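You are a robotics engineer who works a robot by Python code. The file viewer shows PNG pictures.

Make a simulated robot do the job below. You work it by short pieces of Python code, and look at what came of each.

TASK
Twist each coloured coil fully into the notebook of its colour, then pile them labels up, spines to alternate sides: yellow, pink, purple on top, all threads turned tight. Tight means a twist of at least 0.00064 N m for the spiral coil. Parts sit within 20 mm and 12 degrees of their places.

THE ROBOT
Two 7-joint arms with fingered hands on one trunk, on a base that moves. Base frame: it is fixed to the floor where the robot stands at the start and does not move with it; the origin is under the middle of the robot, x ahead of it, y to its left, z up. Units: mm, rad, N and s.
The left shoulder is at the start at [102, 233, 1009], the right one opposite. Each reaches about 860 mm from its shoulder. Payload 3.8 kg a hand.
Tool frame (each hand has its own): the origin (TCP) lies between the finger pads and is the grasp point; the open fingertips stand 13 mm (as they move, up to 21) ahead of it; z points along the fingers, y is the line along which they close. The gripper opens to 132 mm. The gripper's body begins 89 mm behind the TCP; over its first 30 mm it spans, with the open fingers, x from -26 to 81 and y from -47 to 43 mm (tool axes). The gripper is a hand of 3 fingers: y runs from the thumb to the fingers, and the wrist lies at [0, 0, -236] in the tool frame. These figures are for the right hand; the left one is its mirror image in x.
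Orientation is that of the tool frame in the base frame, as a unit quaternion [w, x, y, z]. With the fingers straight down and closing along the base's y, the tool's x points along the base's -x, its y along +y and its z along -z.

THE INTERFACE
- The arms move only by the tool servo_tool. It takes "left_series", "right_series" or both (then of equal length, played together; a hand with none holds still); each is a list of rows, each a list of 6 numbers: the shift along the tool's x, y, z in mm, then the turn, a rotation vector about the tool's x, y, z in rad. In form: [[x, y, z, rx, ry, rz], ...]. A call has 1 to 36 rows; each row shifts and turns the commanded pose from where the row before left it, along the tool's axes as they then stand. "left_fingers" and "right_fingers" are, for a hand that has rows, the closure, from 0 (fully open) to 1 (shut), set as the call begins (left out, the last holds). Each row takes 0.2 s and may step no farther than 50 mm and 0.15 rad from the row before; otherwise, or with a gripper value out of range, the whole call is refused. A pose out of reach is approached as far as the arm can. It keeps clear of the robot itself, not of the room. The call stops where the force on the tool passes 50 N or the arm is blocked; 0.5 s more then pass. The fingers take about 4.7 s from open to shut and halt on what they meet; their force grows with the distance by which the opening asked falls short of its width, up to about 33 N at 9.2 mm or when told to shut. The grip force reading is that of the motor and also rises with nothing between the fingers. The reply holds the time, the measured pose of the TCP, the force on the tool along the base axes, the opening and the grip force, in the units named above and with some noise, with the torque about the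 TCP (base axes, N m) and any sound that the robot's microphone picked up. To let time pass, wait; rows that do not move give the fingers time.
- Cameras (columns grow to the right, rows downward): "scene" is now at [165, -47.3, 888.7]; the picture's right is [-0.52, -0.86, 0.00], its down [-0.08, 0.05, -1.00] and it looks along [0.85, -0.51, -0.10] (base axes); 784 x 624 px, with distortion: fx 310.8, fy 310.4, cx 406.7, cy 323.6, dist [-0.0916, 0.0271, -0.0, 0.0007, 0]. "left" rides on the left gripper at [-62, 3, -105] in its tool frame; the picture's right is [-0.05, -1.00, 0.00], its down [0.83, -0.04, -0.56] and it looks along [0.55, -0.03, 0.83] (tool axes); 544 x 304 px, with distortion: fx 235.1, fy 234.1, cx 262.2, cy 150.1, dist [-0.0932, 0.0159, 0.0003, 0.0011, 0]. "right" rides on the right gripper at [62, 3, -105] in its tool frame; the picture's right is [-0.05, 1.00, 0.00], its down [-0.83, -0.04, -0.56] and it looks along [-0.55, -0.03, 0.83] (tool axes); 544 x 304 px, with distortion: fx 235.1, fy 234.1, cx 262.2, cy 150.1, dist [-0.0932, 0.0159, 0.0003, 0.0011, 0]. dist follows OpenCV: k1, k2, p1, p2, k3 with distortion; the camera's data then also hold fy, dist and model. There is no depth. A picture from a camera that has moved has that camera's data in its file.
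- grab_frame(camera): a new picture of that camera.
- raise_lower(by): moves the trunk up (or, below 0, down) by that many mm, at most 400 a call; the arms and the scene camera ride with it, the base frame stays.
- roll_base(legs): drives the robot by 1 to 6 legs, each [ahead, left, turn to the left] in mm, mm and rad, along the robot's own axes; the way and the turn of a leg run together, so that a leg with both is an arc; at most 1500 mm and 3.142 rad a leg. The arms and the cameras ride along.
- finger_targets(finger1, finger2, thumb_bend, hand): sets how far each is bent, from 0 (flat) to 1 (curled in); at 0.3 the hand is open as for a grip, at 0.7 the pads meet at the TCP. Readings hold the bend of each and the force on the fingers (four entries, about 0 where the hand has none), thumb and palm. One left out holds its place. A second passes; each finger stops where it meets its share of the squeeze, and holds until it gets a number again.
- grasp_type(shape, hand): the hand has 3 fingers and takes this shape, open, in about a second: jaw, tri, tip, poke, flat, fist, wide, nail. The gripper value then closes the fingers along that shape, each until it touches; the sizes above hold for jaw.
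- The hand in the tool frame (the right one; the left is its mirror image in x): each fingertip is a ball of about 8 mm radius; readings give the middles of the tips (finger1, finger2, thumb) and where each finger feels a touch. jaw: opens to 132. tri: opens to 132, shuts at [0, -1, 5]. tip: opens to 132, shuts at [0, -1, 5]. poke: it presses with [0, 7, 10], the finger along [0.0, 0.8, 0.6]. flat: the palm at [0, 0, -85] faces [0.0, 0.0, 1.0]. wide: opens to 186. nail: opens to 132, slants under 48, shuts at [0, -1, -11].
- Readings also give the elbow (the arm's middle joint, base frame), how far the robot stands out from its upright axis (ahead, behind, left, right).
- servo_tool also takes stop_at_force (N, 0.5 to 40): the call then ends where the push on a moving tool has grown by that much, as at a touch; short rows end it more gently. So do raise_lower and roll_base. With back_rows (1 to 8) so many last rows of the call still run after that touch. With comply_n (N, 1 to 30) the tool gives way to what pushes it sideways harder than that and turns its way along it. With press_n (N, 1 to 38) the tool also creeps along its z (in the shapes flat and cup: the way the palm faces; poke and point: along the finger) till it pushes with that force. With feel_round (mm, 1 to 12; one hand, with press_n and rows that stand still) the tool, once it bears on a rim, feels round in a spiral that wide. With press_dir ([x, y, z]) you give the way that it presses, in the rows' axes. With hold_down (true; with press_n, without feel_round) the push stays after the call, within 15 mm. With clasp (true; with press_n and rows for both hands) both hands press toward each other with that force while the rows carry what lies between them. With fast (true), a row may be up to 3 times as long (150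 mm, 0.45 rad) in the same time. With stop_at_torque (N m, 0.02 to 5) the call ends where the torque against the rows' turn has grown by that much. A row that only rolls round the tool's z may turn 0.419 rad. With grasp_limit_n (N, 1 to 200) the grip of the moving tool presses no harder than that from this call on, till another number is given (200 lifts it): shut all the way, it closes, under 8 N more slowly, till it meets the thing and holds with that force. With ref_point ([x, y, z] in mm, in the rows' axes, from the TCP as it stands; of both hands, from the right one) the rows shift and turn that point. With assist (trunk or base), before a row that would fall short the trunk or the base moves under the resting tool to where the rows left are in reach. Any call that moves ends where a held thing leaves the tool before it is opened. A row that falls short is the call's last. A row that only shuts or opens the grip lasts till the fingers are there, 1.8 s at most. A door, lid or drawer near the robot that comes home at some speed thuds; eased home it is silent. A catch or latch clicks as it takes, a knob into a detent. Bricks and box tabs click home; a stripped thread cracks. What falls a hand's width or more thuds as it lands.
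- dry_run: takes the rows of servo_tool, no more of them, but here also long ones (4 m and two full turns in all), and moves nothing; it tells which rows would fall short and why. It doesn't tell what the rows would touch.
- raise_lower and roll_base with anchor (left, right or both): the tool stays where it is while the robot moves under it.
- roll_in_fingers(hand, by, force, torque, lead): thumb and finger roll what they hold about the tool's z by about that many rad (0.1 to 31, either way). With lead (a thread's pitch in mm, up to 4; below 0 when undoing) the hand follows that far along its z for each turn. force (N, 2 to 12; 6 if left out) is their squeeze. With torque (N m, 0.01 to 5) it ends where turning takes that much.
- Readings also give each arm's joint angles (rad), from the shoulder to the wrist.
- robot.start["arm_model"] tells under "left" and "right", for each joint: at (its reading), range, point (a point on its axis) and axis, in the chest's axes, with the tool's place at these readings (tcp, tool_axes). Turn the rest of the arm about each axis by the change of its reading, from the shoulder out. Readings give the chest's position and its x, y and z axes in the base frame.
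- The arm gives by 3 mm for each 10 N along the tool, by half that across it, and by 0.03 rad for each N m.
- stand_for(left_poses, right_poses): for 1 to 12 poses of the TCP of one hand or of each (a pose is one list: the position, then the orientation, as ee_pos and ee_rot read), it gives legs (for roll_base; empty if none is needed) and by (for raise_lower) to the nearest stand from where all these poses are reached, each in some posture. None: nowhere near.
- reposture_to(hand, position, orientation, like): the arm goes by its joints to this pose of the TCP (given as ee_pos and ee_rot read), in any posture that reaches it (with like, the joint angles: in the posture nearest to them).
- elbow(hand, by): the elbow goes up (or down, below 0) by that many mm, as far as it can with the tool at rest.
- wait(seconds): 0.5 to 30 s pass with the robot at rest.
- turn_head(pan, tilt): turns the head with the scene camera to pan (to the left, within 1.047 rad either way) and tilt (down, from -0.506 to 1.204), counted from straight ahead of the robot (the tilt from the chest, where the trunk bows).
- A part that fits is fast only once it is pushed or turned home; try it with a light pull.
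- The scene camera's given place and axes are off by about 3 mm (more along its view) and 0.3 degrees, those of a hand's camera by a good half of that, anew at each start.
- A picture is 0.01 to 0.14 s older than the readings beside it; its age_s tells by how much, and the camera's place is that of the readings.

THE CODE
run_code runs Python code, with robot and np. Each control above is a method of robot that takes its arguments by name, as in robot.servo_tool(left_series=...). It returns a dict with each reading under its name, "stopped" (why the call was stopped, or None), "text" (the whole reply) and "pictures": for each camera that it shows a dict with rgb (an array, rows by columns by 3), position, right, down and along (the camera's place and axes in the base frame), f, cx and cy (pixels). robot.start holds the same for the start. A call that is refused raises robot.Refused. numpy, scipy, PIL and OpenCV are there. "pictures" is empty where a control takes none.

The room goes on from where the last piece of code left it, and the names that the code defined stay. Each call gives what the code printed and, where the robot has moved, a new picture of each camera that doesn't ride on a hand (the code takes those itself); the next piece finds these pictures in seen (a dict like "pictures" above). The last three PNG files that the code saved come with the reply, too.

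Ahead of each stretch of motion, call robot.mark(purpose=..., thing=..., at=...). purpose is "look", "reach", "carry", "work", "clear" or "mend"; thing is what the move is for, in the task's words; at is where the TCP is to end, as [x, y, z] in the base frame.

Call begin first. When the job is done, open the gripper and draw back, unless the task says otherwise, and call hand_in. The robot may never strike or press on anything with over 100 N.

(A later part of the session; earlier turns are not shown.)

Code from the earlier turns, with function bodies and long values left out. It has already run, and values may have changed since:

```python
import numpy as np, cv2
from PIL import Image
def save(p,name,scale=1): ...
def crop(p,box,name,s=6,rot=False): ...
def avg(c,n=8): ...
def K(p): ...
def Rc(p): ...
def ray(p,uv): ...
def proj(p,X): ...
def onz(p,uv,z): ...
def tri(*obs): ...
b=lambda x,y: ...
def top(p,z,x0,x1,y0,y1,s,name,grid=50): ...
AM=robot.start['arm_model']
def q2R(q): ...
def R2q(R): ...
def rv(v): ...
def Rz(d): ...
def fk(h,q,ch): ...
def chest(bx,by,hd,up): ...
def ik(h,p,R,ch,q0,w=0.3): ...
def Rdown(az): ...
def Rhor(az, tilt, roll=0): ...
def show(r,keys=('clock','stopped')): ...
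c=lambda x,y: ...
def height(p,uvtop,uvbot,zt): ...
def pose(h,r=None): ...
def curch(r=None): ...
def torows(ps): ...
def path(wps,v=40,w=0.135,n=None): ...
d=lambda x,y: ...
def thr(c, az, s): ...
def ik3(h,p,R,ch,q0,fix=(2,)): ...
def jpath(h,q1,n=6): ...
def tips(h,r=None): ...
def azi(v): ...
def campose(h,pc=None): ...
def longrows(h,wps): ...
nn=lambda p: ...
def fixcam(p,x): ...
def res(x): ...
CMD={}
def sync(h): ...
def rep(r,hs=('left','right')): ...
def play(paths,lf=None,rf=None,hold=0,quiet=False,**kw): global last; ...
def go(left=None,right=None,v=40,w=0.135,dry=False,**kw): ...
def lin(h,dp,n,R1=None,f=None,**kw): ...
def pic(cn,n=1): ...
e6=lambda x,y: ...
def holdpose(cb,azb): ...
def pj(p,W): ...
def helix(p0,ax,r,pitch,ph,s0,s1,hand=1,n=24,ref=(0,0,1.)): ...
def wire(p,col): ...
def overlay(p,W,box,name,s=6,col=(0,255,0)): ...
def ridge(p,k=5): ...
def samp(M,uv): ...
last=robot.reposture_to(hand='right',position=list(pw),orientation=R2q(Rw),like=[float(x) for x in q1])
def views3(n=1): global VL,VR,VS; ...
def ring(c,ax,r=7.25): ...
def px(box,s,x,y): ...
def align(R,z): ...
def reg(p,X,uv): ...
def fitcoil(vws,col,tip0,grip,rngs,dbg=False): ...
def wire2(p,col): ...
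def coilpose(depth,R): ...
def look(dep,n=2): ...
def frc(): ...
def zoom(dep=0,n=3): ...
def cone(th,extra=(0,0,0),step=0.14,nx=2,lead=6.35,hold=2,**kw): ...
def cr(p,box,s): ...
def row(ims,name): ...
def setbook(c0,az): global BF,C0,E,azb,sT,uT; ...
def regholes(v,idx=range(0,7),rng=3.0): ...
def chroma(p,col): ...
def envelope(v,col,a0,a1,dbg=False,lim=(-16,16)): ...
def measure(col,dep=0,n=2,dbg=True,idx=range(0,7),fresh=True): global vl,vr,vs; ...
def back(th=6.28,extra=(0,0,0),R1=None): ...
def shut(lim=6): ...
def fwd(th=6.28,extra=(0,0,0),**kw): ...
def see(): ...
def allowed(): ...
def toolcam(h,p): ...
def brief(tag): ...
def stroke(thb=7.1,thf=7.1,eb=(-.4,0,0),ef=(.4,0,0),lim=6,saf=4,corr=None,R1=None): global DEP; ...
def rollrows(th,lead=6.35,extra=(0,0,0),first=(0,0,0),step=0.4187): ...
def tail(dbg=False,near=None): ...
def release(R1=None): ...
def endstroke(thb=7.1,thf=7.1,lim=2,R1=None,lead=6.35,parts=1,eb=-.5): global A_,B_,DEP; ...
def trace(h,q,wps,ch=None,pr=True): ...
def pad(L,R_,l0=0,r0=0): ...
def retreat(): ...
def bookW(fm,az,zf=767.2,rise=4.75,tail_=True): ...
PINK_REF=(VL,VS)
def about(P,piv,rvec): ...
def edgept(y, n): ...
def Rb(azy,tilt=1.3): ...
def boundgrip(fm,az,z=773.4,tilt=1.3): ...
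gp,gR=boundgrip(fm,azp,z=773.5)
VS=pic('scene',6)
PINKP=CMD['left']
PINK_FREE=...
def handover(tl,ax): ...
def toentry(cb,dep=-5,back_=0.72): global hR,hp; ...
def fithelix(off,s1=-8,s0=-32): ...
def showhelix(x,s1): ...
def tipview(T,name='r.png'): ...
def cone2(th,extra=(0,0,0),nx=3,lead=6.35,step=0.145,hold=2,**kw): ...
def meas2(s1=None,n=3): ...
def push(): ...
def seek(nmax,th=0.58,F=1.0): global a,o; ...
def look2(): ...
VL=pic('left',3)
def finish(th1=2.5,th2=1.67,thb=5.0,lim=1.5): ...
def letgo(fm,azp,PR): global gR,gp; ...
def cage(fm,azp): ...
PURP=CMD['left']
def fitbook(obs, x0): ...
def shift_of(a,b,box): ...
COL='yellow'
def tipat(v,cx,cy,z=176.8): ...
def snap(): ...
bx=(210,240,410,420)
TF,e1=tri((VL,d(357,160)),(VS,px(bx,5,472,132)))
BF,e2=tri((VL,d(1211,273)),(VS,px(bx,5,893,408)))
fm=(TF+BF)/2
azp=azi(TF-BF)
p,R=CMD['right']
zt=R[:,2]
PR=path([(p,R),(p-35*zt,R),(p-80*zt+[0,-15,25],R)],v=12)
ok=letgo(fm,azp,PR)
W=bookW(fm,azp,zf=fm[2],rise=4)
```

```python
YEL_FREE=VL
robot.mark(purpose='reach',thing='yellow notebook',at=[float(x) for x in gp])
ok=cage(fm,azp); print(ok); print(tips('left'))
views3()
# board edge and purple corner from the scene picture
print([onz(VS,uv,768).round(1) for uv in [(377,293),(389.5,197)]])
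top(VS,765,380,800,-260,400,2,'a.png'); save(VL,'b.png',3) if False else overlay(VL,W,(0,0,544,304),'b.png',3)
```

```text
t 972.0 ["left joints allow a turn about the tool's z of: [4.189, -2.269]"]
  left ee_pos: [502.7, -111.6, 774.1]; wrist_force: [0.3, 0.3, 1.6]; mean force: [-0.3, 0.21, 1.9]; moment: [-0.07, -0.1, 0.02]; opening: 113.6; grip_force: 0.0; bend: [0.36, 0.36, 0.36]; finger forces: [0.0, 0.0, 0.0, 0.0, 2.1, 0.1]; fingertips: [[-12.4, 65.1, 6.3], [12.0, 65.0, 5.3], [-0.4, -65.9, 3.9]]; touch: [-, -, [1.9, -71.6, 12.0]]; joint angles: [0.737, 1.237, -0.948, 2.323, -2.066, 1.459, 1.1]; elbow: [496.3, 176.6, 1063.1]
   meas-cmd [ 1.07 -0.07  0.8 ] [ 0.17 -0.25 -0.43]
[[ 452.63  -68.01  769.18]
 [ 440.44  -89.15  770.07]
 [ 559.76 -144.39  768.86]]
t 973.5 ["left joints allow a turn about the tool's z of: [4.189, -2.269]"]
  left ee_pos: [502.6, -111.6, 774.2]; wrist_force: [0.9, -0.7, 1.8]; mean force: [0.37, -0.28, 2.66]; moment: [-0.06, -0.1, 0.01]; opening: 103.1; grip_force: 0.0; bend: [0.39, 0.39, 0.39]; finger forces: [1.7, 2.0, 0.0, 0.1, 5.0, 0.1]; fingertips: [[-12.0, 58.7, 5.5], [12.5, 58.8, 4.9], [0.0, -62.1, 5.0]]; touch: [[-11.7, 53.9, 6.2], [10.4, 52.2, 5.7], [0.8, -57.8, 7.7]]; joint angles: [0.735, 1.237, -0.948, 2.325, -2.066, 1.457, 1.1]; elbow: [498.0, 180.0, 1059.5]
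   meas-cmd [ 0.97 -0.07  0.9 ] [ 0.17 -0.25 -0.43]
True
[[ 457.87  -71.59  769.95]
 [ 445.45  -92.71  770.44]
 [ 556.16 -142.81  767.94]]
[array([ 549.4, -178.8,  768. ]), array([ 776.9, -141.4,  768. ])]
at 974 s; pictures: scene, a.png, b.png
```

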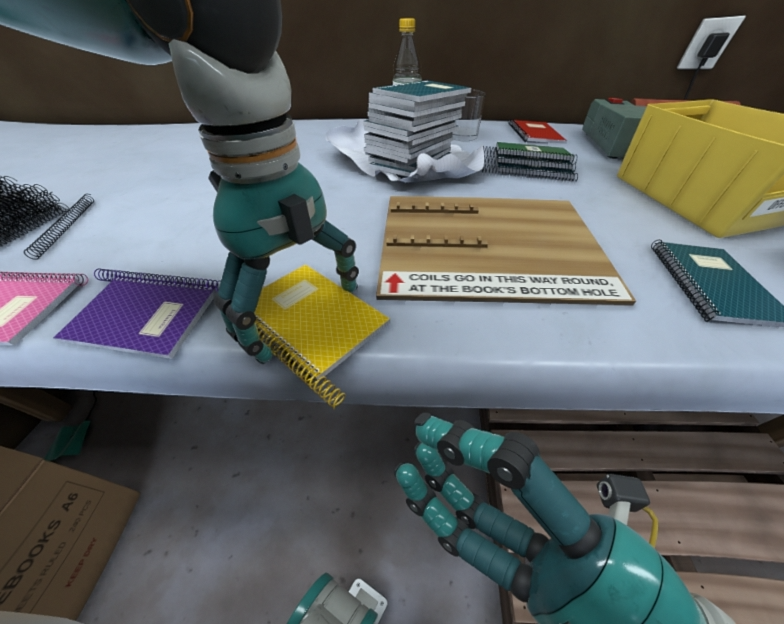

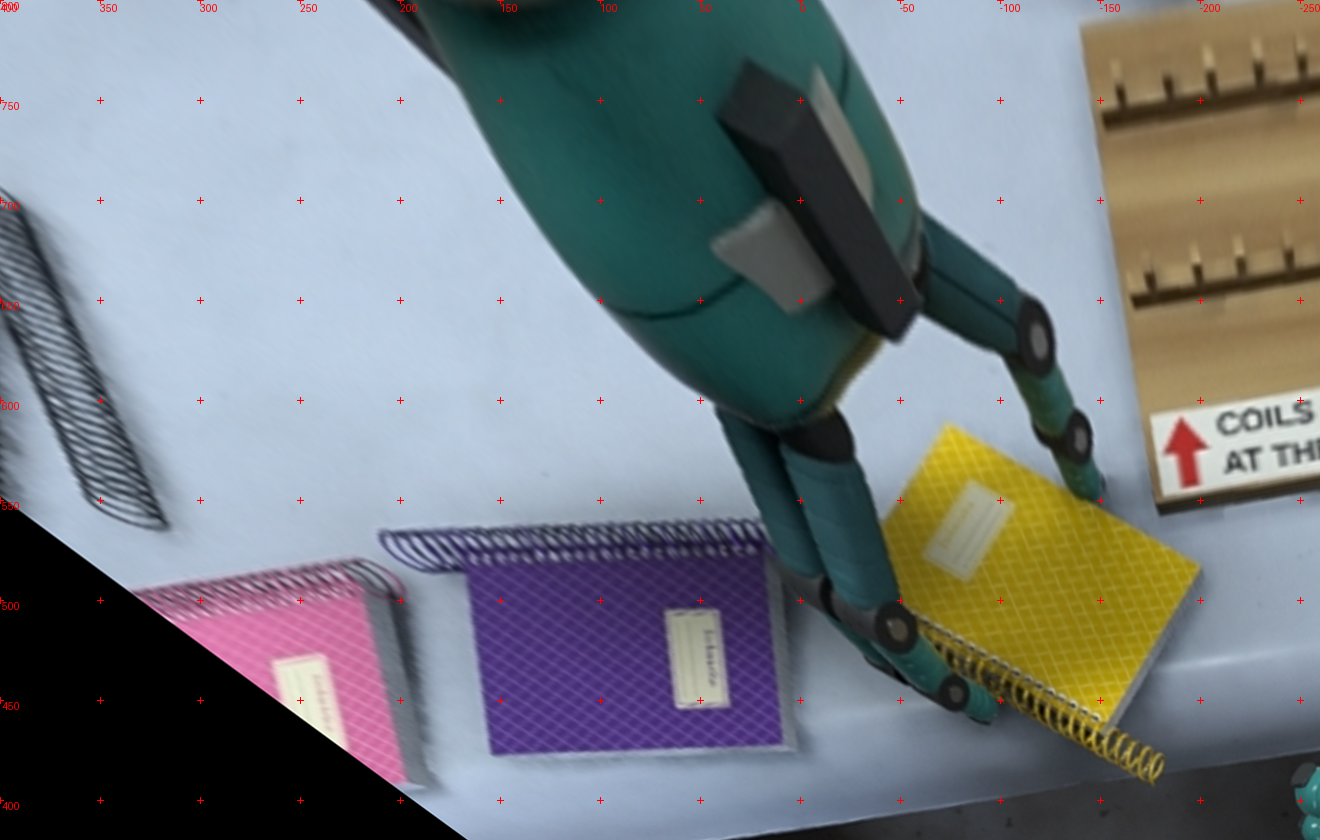

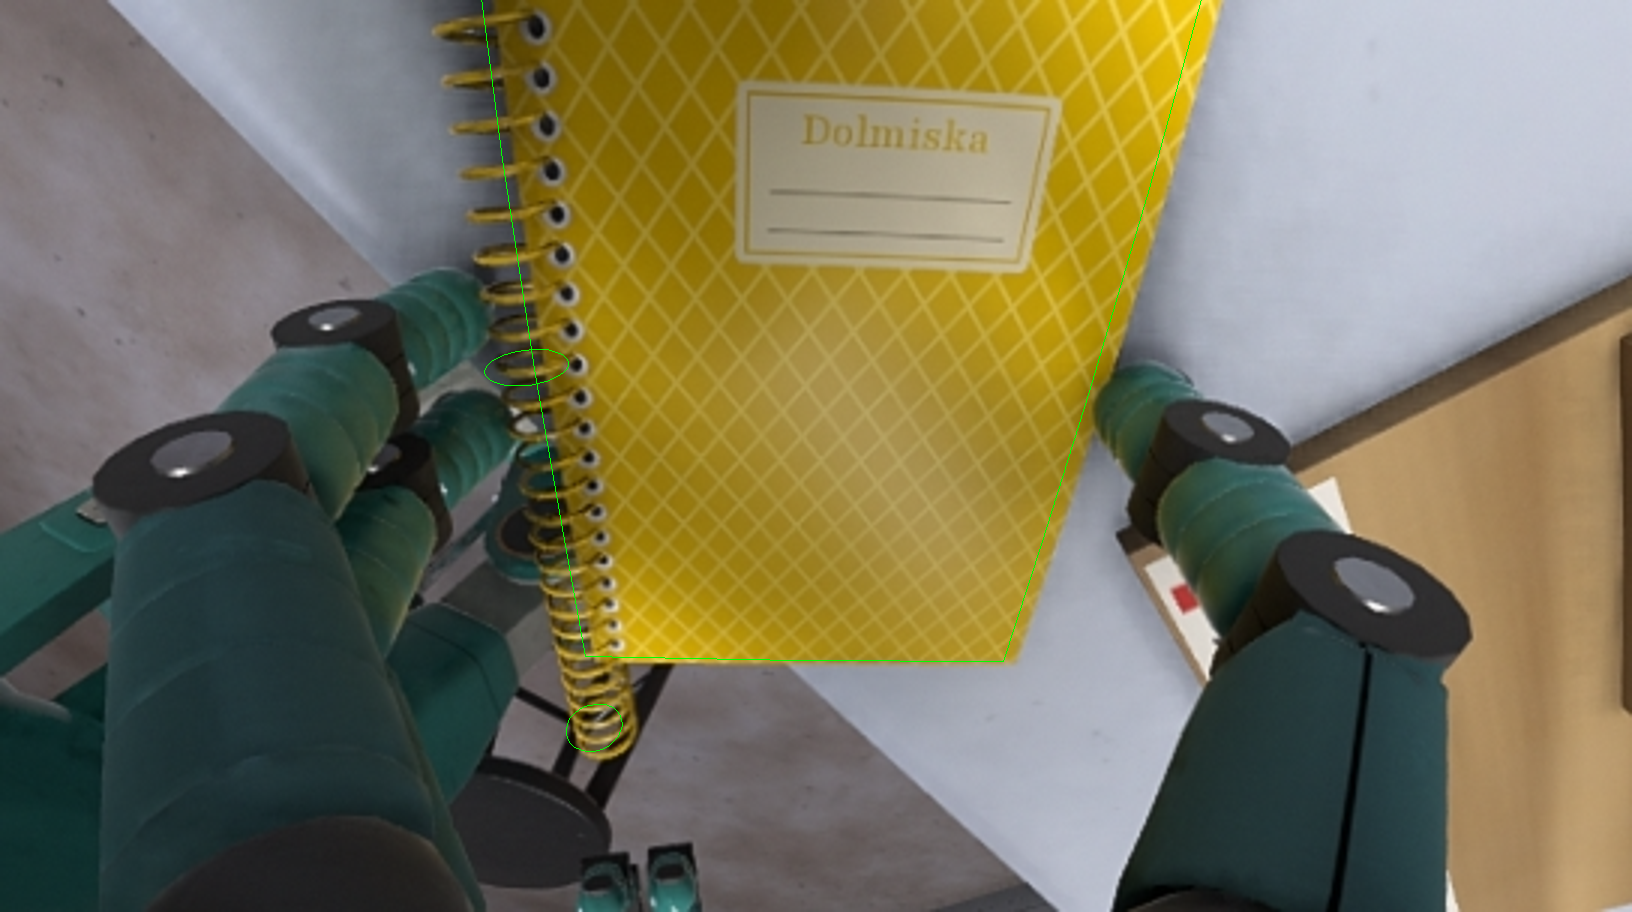

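```python
def outline(p,az):
    pts=[]
    def rect(u0,u1,s0,s1):
        for t in np.linspace(0,1,40): pts.extend([(u0+(u1-u0)*t,s0),(u0+(u1-u0)*t,s1),(u0,s0+(s1-s0)*t),(u1,s0+(s1-s0)*t)])
    rect(-72,74,-54,54); rect(-104,80,38,54); rect(-20,20,54,70); rect(-8,8,-73,-54)
    return np.array([np.array(p[:2])+(Rz(az)@[u,s,0])[:2] for u,s in pts])
from scipy.spatial.distance import cdist
seg=lambda a,b:np.linspace(a,b,120)
BOARD=np.vstack([seg((548,-179),(777,-141)),seg((548,-179),(570,-330))]); PURO=np.vstack([seg((536,3),(518,3)),seg((536,3),(530,190)),seg((520,9),(425,5))])
sync('left'); p0,R0=CMD['left']; print(p0,azi(R0[:,1]))
z=774.4
WPS=[([531,-99,z],Rb(126,2.4)),([574,-80,z],Rb(122,2.4)),([634,-42,z],Rb(126,2.4))]
for p,R in path([CMD['left']]+WPS,v=22):
    o=outline(p,azi(R[:,1])-90); print(p.round(0),round(azi(R[:,1])-90,1),cdist(o,BOARD).min().round(1),cdist(o,PURO).min().round(1))
go(left=WPS,v=22,dry=True)
```

```text
[ 502.21 -112.06  774.59] 149.7825106462585
[ 502. -112.  775.] 59.8 19.3 23.7
[ 504. -111.  775.] 56.7 18.6 23.0
[ 510. -109.  774.] 50.5 15.4 15.6
[ 520. -104.  774.] 42.7 13.3 14.4
[533. -98. 774.] 35.7 13.3 26.3
[552. -90. 774.] 33.9 17.4 23.6
[574. -80. 774.] 32.0 16.4 20.5
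[593. -69. 774.] 33.3 22.4 21.9
[612. -58. 774.] 34.5 29.9 24.6
[627. -47. 774.] 35.5 36.8 34.3
[634. -42. 774.] 36.0 40.6 40.0
10 every row is in reach
left fingertips at the last pose, as now bent (base frame): [[608.0, 15.0, 770.0], [589.0, 1.0, 770.0], [670.0, -91.0, 766.0]]
at 974 s; pictures: scene
```

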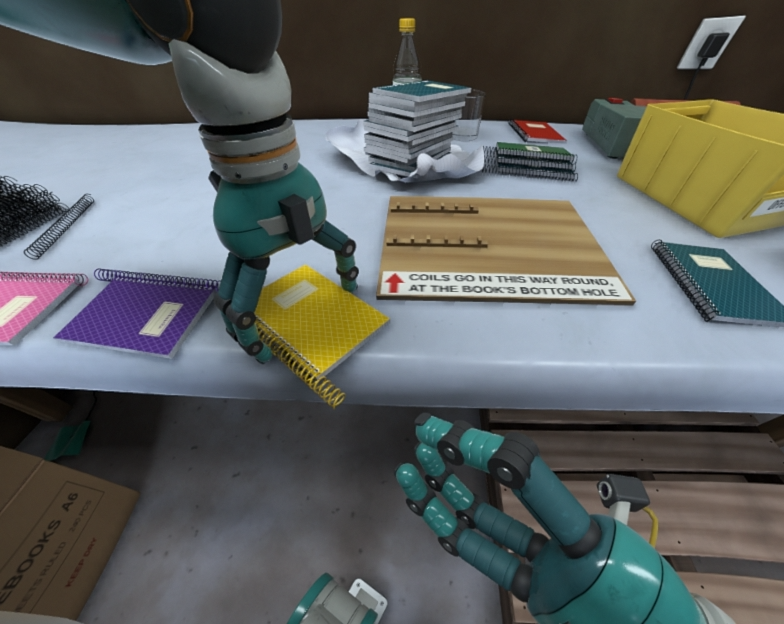

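```python
print(AM['left']['range'])
A=lambda *x:np.array(x,float)
for azf in (126,134):
    wps=[CMD['left'],(A(531,-99,z),Rb(126,2.4)),(A(634,-42,z),Rb(azf,2.4)),(A(634,-42,800),Rb(azf,2.4)),(PINKP+[0,0,25],Rb(9,3.5)),(PINKP,Rb(9,3.5)),(A(560,200,820),Rb(-15,3.5)),(A(640,-50,800),Rb(azf-180,-6)),(PURP+[0,0,30],Rb(2,3)),(A(634,-42,800),Rb(azf,0))]
    trace('left',last['left_joint angles'],wps); print()
```

```text
[[-1.15192, 2.96706], [-0.40143, 2.56563], [-2.56563, 2.56563], [0.03491, 2.51327], [-2.86234, 2.86234], [-2.00713, 2.00713], [-3.00197, 3.00197]]
Traceback (most recent call last):
  File "code157", line 4, in <module>
    wps=[CMD['left'],(A(531,-99,z),Rb(126,2.4)),(A(634,-42,z),Rb(azf,2.4)),(A(634,-42,800),Rb(azf,2.4)),(PINKP+[0,0,25],Rb(9,3.5)),(PINKP,Rb(9,3.5)),(A(560,200,820),Rb(-15,3.5)),(A(640,-50,800),Rb(azf-180,-6)),(PURP+[0,0,30],Rb(2,3)),(A(634,-42,800),Rb(azf,0))]
                                                                                                         ~~~~~^~~~~~~~~
TypeError: can only concatenate tuple (not "list") to tuple
at 974 s; pictures: none, as the robot has not moved
```

```python
for azf in (126,134):
    wps=[CMD['left'],(A(531,-99,z),Rb(126,2.4)),(A(634,-42,z),Rb(azf,2.4)),(A(634,-42,800),Rb(azf,2.4)),(PINKP[0]+[0,0,25],Rb(9,3.5)),(PINKP[0],Rb(9,3.5)),(A(560,200,820),Rb(-15,3.5)),(A(640,-50,800),Rb(azf-180,-6)),(PURP[0]+[0,0,30],Rb(2,3)),(A(634,-42,800),Rb(azf,0))]
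    trace('left',last['left_joint angles'],wps); print()
```

```text
[531.  -99.  774.4] 126 [ 0.81  1.29 -1.01  2.24 -1.99  1.39  0.6 ] 0.0
[634.  -42.  774.4] 126 [ 0.82  1.38 -0.95  1.91 -1.82  1.29  0.2 ] 0.0
[634. -42. 800.] 126 [ 0.85  1.42 -0.93  1.95 -1.77  1.32  0.21] 0.0
[453.18 277.83 799.07] 9 [ 0.65  2.22 -1.79  2.07 -1.11  0.18 -3.  ] 0.0
[453.18 277.83 774.07] 9 [ 0.56  2.13 -1.75  2.04 -1.19  0.12 -2.9 ] 0.0
[560. 200. 820.] -15 [ 0.69  2.13 -1.41  2.03 -1.34  0.52 -2.96] 0.0
[640. -50. 800.] -54 [ 1.08  1.4  -1.18  1.89 -1.71  1.31 -2.92] 0.0
[479.56  83.98 806.16] 2 [ 0.68  2.05 -1.35  2.48 -2.11  0.68 -1.74] 0.0
[634. -42. 800.] 126 [ 0.96  1.49 -1.1   1.98 -1.74  1.19  0.23] 0.0

[531.  -99.  774.4] 126 [ 0.81  1.29 -1.01  2.24 -1.99  1.39  0.6 ] 0.0
[634.  -42.  774.4] 134 [ 0.76  1.36 -0.86  1.9  -1.83  1.33  0.33] 0.0
[634. -42. 800.] 134 [ 0.79  1.4  -0.84  1.94 -1.78  1.36  0.33] 0.0
[453.18 277.83 799.07] 9 [ 0.64  2.22 -1.79  2.07 -1.1   0.18 -3.  ] 0.0
[453.18 277.83 774.07] 9 [ 0.55  2.13 -1.74  2.04 -1.18  0.11 -2.9 ] 0.0
[560. 200. 820.] -15 [ 0.68  2.13 -1.4   2.03 -1.33  0.52 -2.97] 0.0
[640. -50. 800.] -46 [ 1.07  1.4  -1.17  1.88 -1.69  1.31 -2.79] 0.0
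[479.56  83.98 806.16] 2 [ 0.67  2.05 -1.35  2.48 -2.11  0.68 -1.73] 0.0
[634. -42. 800.] 134 [ 0.95  1.49 -1.09  1.97 -1.75  1.2   0.37] 0.0
at 974 s; pictures: none, as the robot has not moved
```

```python
WPS=[([531,-99,z],Rb(126,2.4)),([574,-80,z],Rb(123,2.4)),([632,-42,z],Rb(135,2.4))]
print([(cdist(outline(p,azi(R[:,1])-90),BOARD).min().round(0),cdist(outline(p,azi(R[:,1])-90),PURO).min().round(0)) for p,R in path([CMD['left']]+WPS,v=20,w=0.09)])
robot.mark(purpose='carry',thing='yellow notebook',at=[632,-42,774.4])
ok=go(left=WPS,v=20,w=0.09,press_n=2,lf=0.485,grasp_limit_n=4); print(ok,tips('left'))
views3(); crop_=overlay(VS,[],(150,180,400,380),'a.png',4); overlay(VL,[],(0,0,544,304),'b.png',3)
```

```text
[(np.float64(19.0), np.float64(24.0)), (np.float64(19.0), np.float64(24.0)), (np.float64(16.0), np.float64(20.0)), (np.float64(14.0), np.float64(16.0)), (np.float64(13.0), np.float64(14.0)), (np.float64(13.0), np.float64(22.0)), (np.float64(15.0), np.float64(28.0)), (np.float64(16.0), np.float64(21.0)), (np.float64(16.0), np.float64(21.0)), (np.float64(21.0), np.float64(22.0)), (np.float64(27.0), np.float64(25.0)), (np.float64(32.0), np.float64(30.0)), (np.float64(36.0), np.float64(34.0))]
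t 976.4 ["left joints allow a turn about the tool's z of: [3.316, -2.618]"]
  left ee_pos: [631.7, -41.5, 775.8]; wrist_force: [-0.5, 0.0, 1.4]; moment: [-0.09, -0.1, -0.02]; opening: 102.6; grip_force: 4.0; bend: [0.39, 0.39, 0.39]; finger forces: [2.2, 1.8, 0.0, 0.1, 5.4, 0.1]; fingertips: [[-11.8, 59.5, 4.7], [12.5, 58.8, 4.9], [-0.1, -60.5, 4.2]]; touch: [[-12.5, 53.7, 5.9], [10.2, 52.9, 6.7], [0.1, -57.9, 7.9]]; joint angles: [0.792, 1.379, -0.908, 1.915, -1.813, 1.307, 0.354]; elbow: [497.0, 199.5, 1106.3]
   meas-cmd [0.34 0.59 0.33] [-0.05  0.01 -0.1 ]
True [[597.93   9.06 773.6 ]
 [581.21  -8.59 773.47]
 [674.31 -84.12 769.02]]
at 977 s; pictures: scene, a.png, b.png
```

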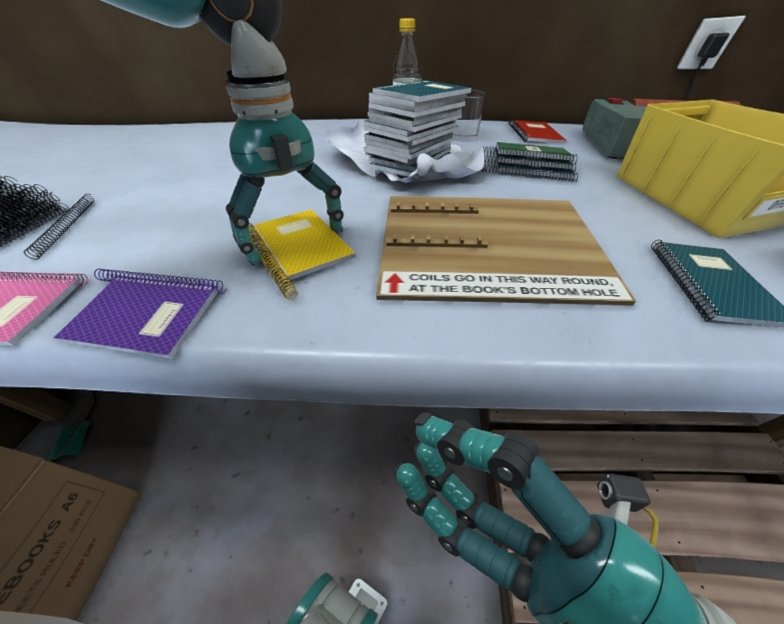

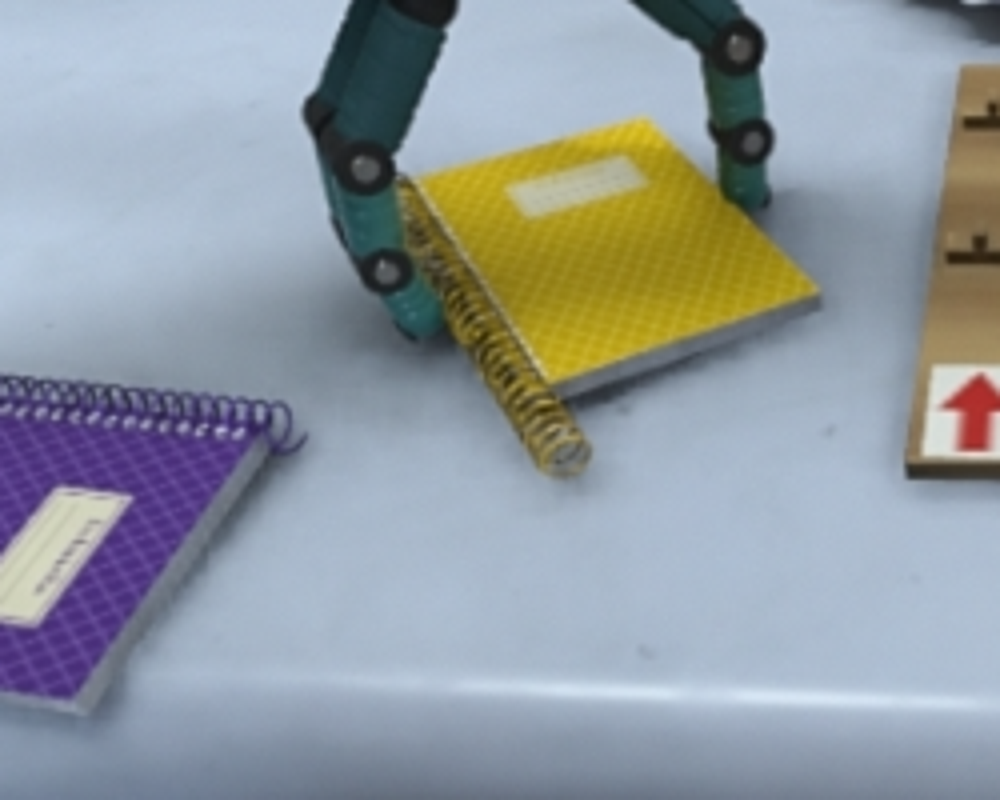

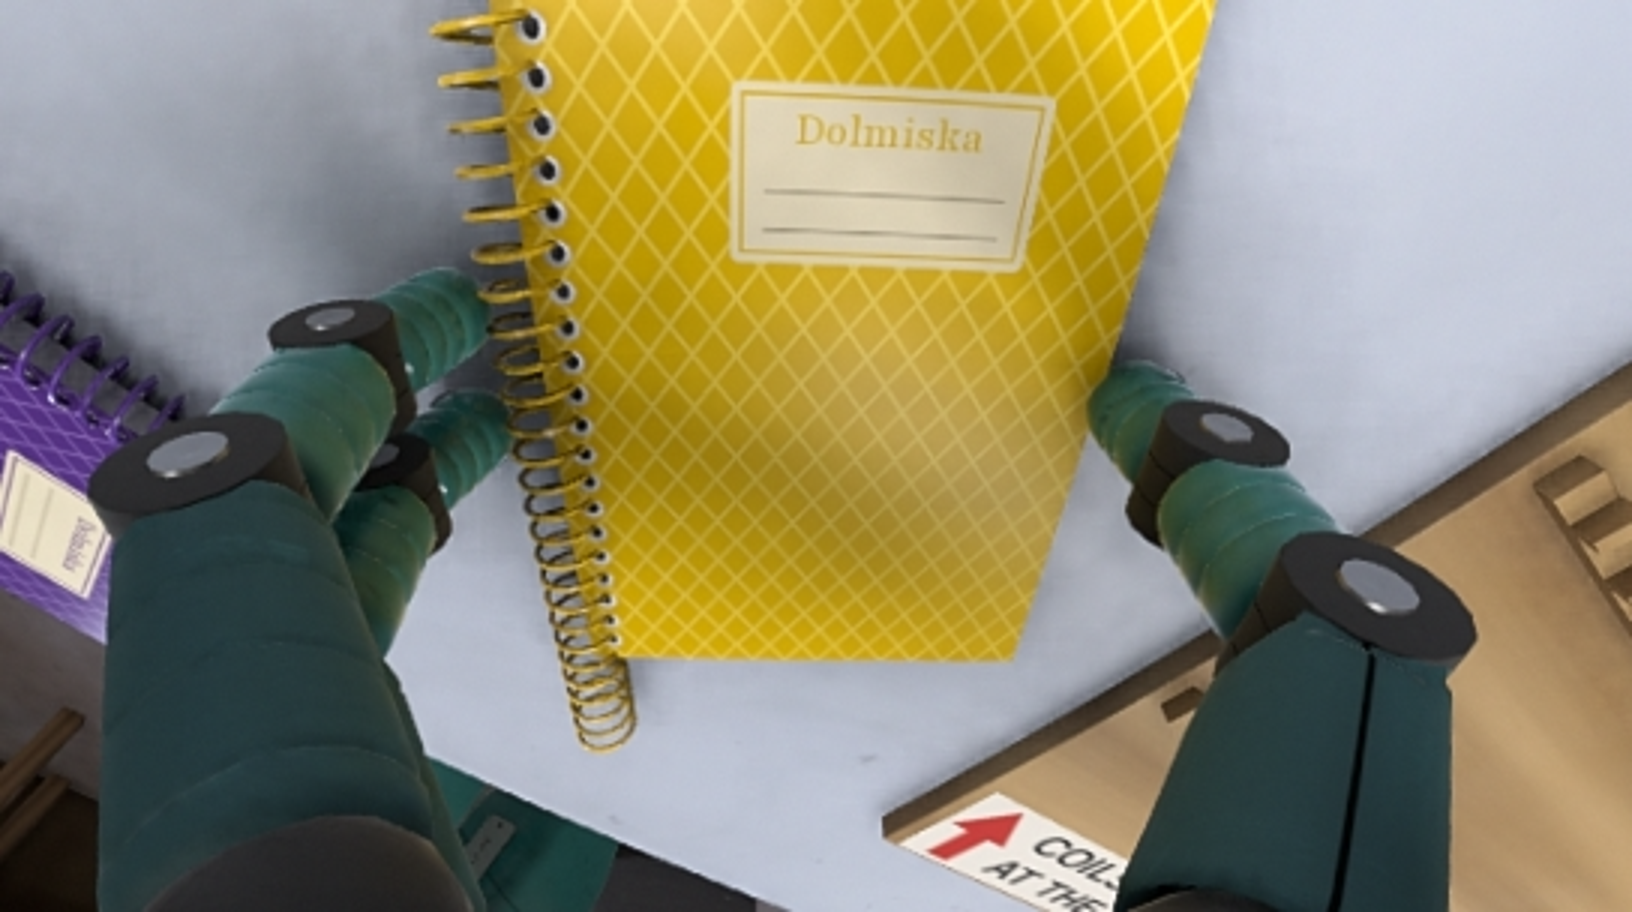

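```python
YEL_IN=VL
robot.mark(purpose='clear',thing='yellow notebook',at=[632,-42,802])
ok=lin('left',[0,0,-1.2],1,R1=Rb(135,1.2),quiet=True); print(tips('left'),last['left_wrist_force'])
YELP=pose('left')
ok=ok and lin('left',[0,0,0],1,f=0.39,grasp_limit_n=8)
ok=ok and go(left=[(CMD['left'][0]+[0,0,28],CMD['left'][1])],v=12)
views3(); overlay(VS,[],(220,190,380,320),'a.png',7); overlay(VL,[],(0,0,544,304),'b.png',3)
```

```text
[[597.38   8.97 771.2 ]
 [580.7   -8.71 770.96]
 [673.99 -84.1  768.89]] [-0.6, 0.7, 2.8]
t 978.8 ["left joints allow a turn about the tool's z of: [3.316, -2.967]"]
  left ee_pos: [631.2, -41.5, 774.0]; wrist_force: [-1.1, -0.7, 0.6]; mean force: [-0.47, 0.26, 1.87]; moment: [-0.03, -0.07, -0.02]; opening: 112.8; grip_force: 0.1; bend: [0.36, 0.36, 0.36]; finger forces: [0.0, 0.0, 0.0, 0.1, 1.1, 0.1]; fingertips: [[-12.1, 64.3, 5.0], [12.1, 64.1, 5.3], [0.2, -66.7, 2.9]]; touch: [-, -, [1.2, -71.8, 12.2]]; joint angles: [0.777, 1.388, -0.904, 1.927, -1.831, 1.281, 0.363]; elbow: [494.8, 197.9, 1106.6]
   meas-cmd [-0.16  0.59 -0.27] [0.25 0.1  0.18]
t 979.8 ["left joints allow a turn about the tool's z of: [3.316, -2.618]"]
  left ee_pos: [630.6, -41.4, 800.8]; wrist_force: [0.1, -0.1, 0.1]; moment: [-0.01, -0.01, 0.02]; opening: 113.5; grip_force: 0.0; bend: [0.36, 0.36, 0.35]; finger forces: [0.1, 0.0, 0.0, 0.0, 0.0, 0.0]; fingertips: [[-12.1, 64.3, 5.0], [12.1, 64.1, 5.3], [0.7, -66.3, 4.2]]; joint angles: [0.803, 1.431, -0.874, 1.97, -1.777, 1.323, 0.368]; elbow: [492.0, 203.7, 1123.3]
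   meas-cmd [-0.76  0.69 -1.47] [0.2  0.21 0.03]
at 980 s; pictures: scene, a.png, b.png
```

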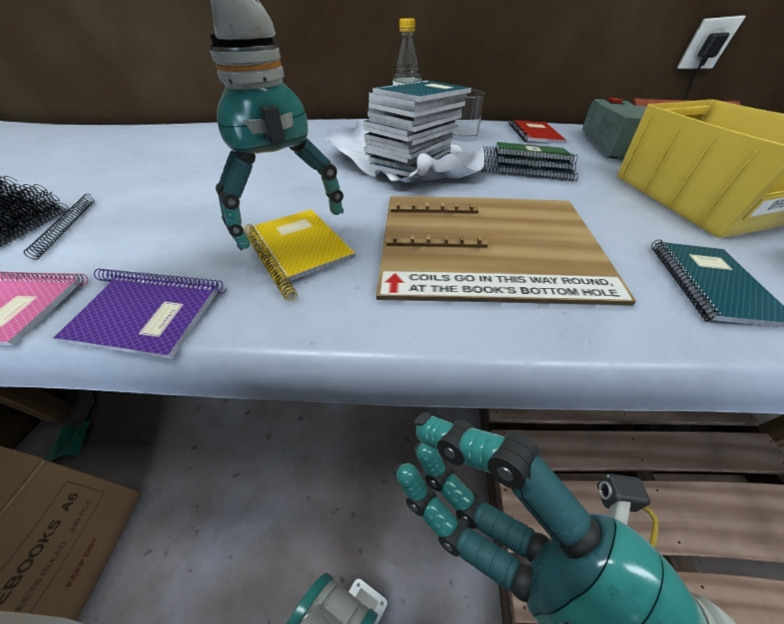

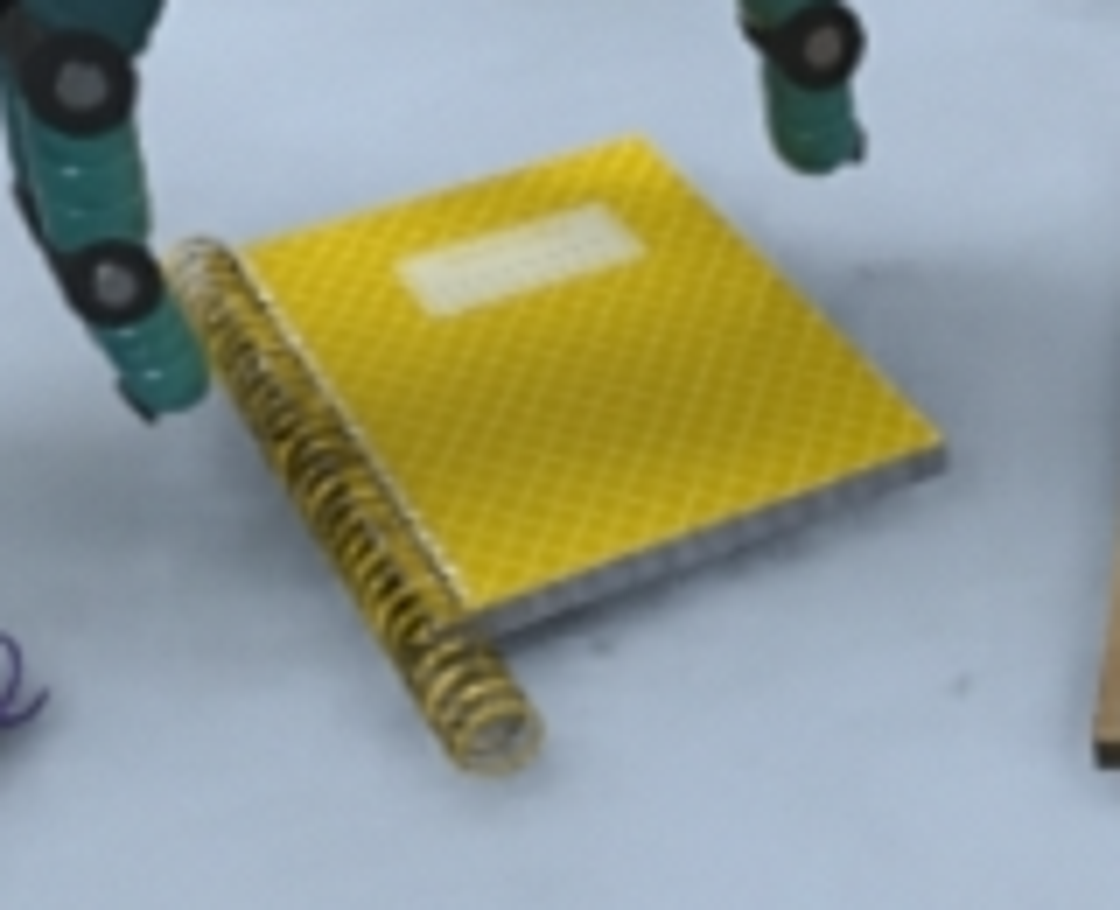

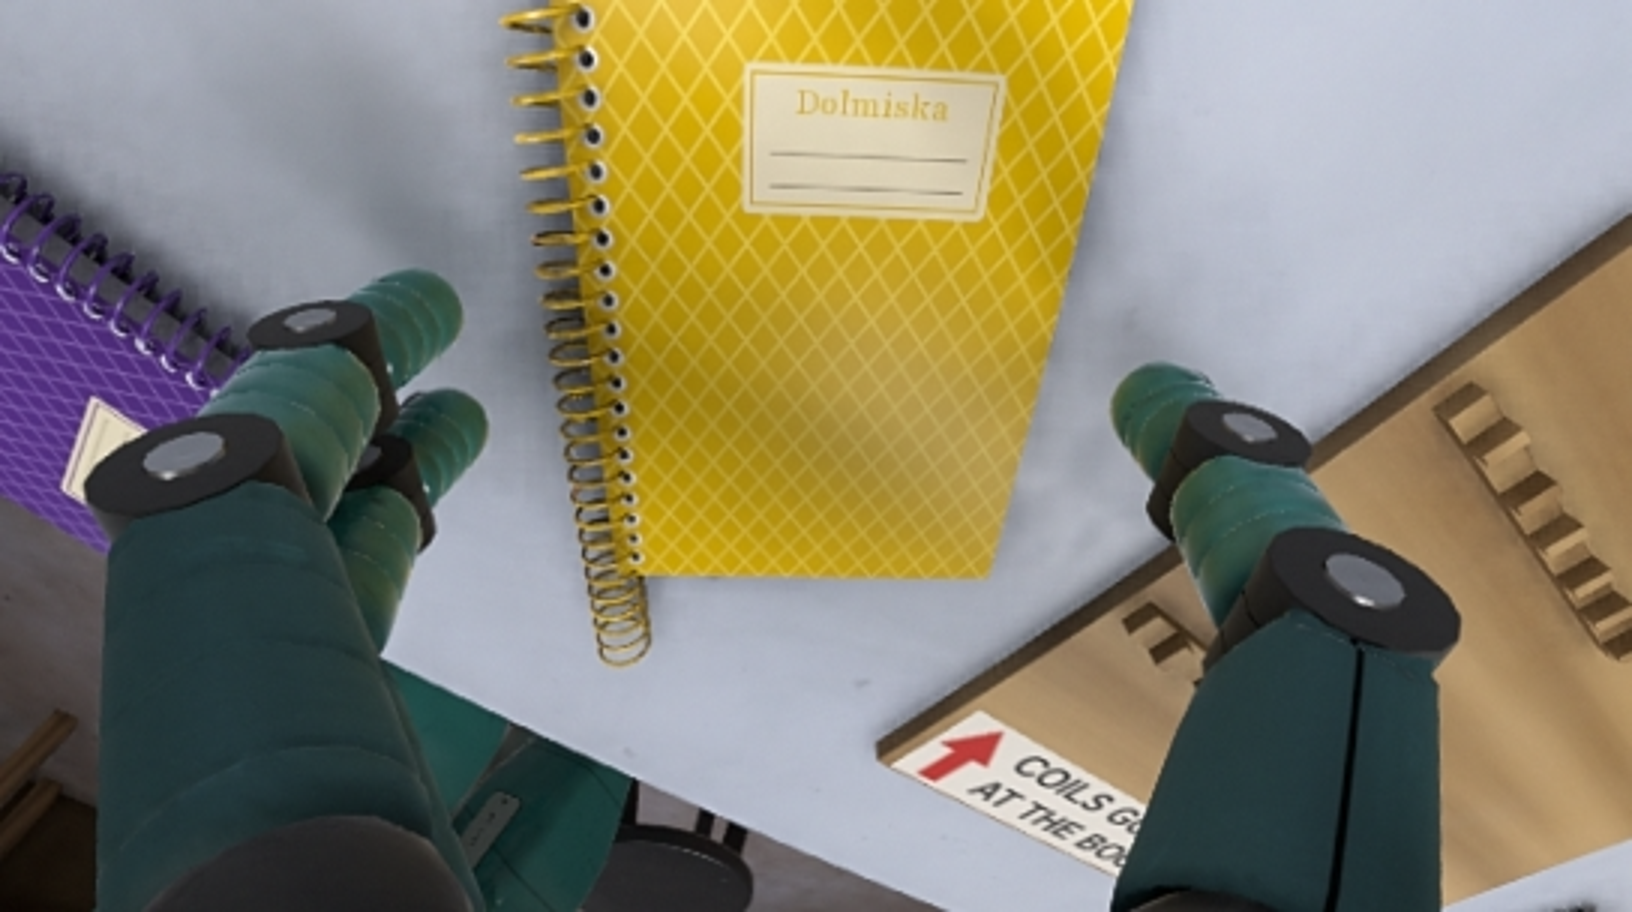

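```python
views3(6); YEL_REF=VL; YEL_REFS=VS
b2=(220,190,380,320)
obs=[(VS,px(b2,7,942,437),(0,-98)),(VS,px(b2,7,636,132),(146,-98)),(VL,d(990,577),(0,-98)),(VL,d(619,575),(0,0))]
TFy,e1=onz(VS,px(b2,7,636,132),767.2),0; BFy,e2=tri((VS,px(b2,7,942,437)),(VL,d(990,577))); print(TFy,BFy,e2,np.linalg.norm(TFy-BFy),azi(TFy-BFy))
print(onz(VL,d(990,577),767.2),onz(VL,d(1135,0),767.2),azi(onz(VL,d(1135,0),767.2)-onz(VL,d(990,577),767.2)))
a=overlay(YEL_FREE,[],(180,175,235,235),None,12); b=overlay(VL,[],(180,172,235,232),None,12)
im=Image.new('RGB',(a.width*2,a.height)); im.paste(a,(0,0)); im.paste(b,(a.width,0)); im.save('a.png')
overlay(PINK_FREE,[],(0,0,544,304),'b.png',3); overlay(PINK_REF,[],(0,0,544,304),'c.png',3)
print(PINK_FREE['position'],PINK_REF['position'],PINKP)
```

```text
[721.49 -25.57 767.2 ] [ 621.91 -129.01  766.49] [0.1, 0.1] 143.57898660112716 46.09100777057972
[ 622.14 -128.26  767.2 ] [715.03 -32.8  767.2 ] 45.7785646405995
Traceback (most recent call last):
  File "code161", line 8, in <module>
    overlay(PINK_FREE,[],(0,0,544,304),'b.png',3); overlay(PINK_REF,[],(0,0,544,304),'c.png',3)
                                                   ~~~~~~~^^^^^^^^^^^^^^^^^^^^^^^^^^^^^^^^^^^^^
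  File "code39", line 15, in overlay
    im=Image.fromarray(p['rgb'].astype(np.uint8)).crop(box); im=im.resize((im.width*s,im.height*s),Image.BICUBIC); dr=ImageDraw.Draw(im)
                       ~^^^^^^^
TypeError: tuple indices must be integers or slices, not str
at 980 s; pictures: a.png, b.png
```

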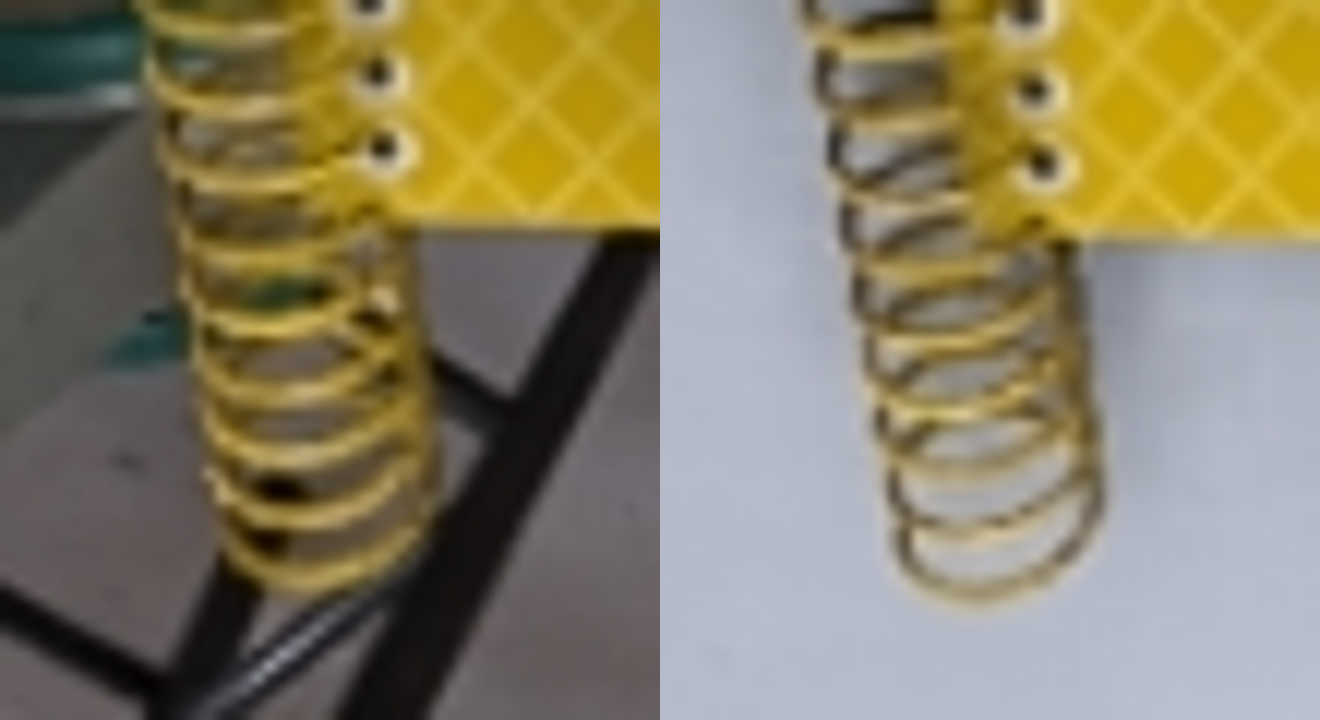

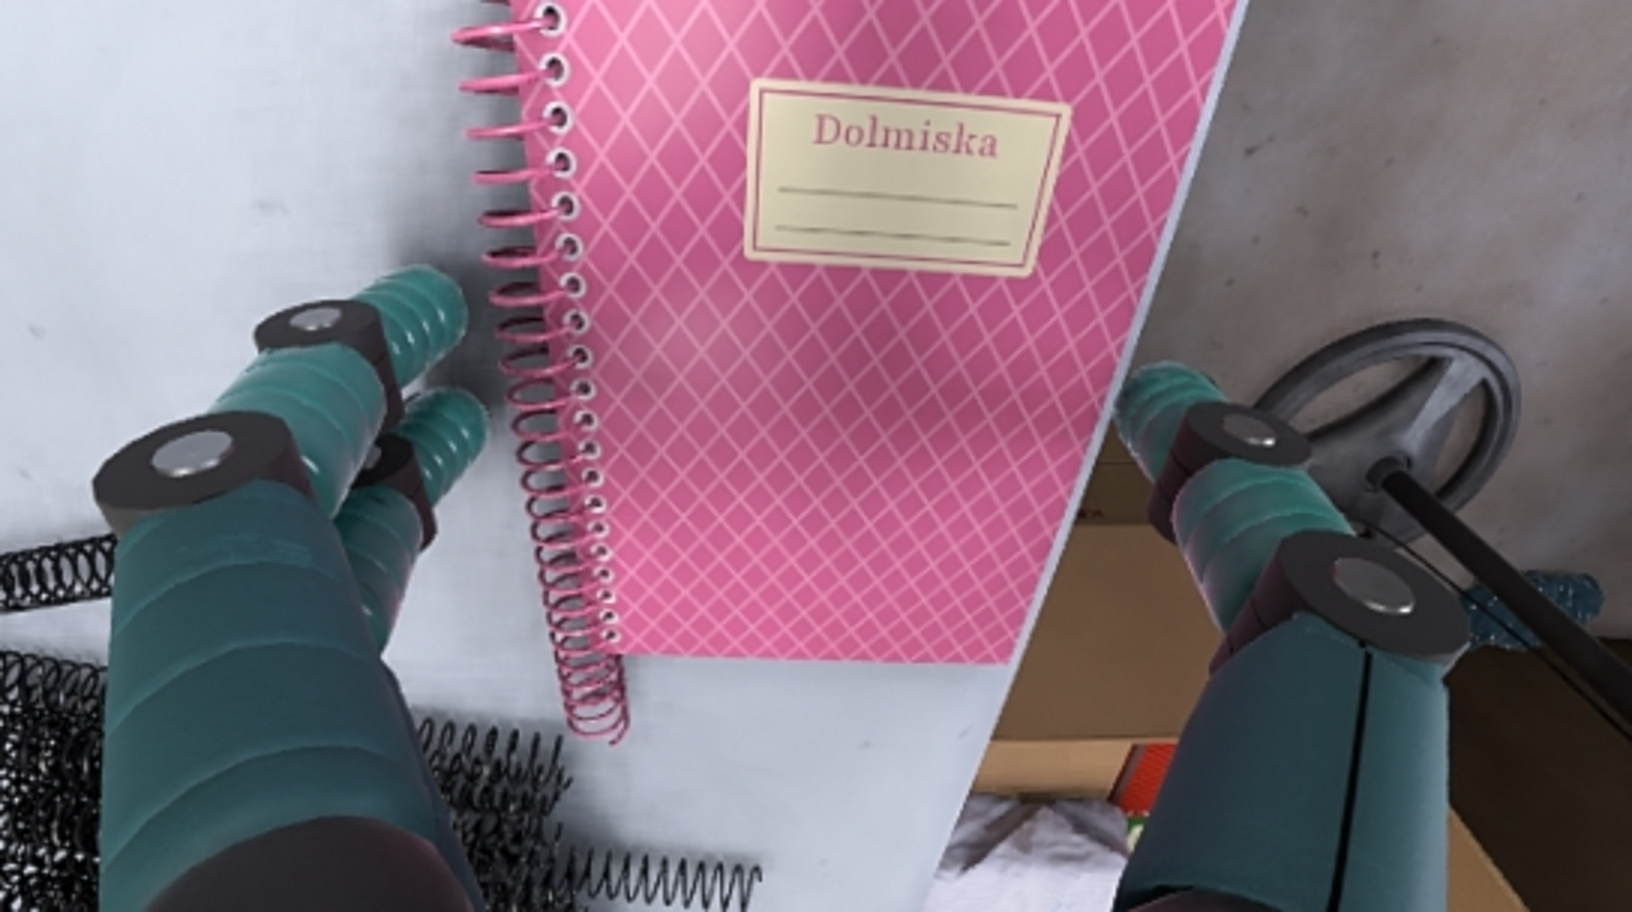

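```python
YFM=A(671.7,-77.0,767.2); YAZ=46.0
W1=[(A(560,130,818),Rb(70,2.5)),(A(453.0,277.8,795),Rb(9,3.5))]
if go(left=W1+[(A(453.0,277.8,773),Rb(9,3.5))],dry=True):
    robot.mark(purpose='reach',thing='pink notebook',at=[453,278,773])
    ok=go(left=W1); print(tips('left'))
    views3(3); overlay(VL,[],(0,0,544,304),'b.png',3)
    for P_ in (PINK_FREE,): print('ref',onz(P_,d(1010,662),766.5),onz(P_,d(1232,0),766.5),onz(P_,d(595,653),771.7))
```

```text
18 every row is in reach
left fingertips at the last pose, as now bent (base frame): [[519.0, 277.0, 772.0], [514.0, 300.0, 772.0], [388.0, 268.0, 765.0]]
t 984.1 ["left joints allow a turn about the tool's z of: [0.175, -6.283]"]
  left ee_pos: [453.6, 279.5, 794.7]; wrist_force: [-0.5, -0.6, 0.3]; moment: [-0.02, -0.01, 0.0]; opening: 113.1; grip_force: 0.0; bend: [0.36, 0.36, 0.36]; finger forces: [0.0, 0.0, 0.0, 0.0, 0.1, 0.0]; fingertips: [[-12.1, 64.3, 5.0], [12.1, 64.1, 5.3], [0.7, -66.3, 4.2]]; joint angles: [0.663, 2.203, -1.812, 2.066, -1.178, 0.18, -2.925]; elbow: [355.6, 248.3, 1318.4]
   meas-cmd [ 0.6  1.7 -0.3] [0.27 0.19 0.18]
[[519.19 277.85 793.41]
 [515.15 301.71 793.23]
 [388.39 269.71 786.63]]
ref [388.53 339.73 766.5 ] [407.61 206.18 766.5 ] [484.44 354.07 771.7 ]
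at 984 s; pictures: scene, b.png
```

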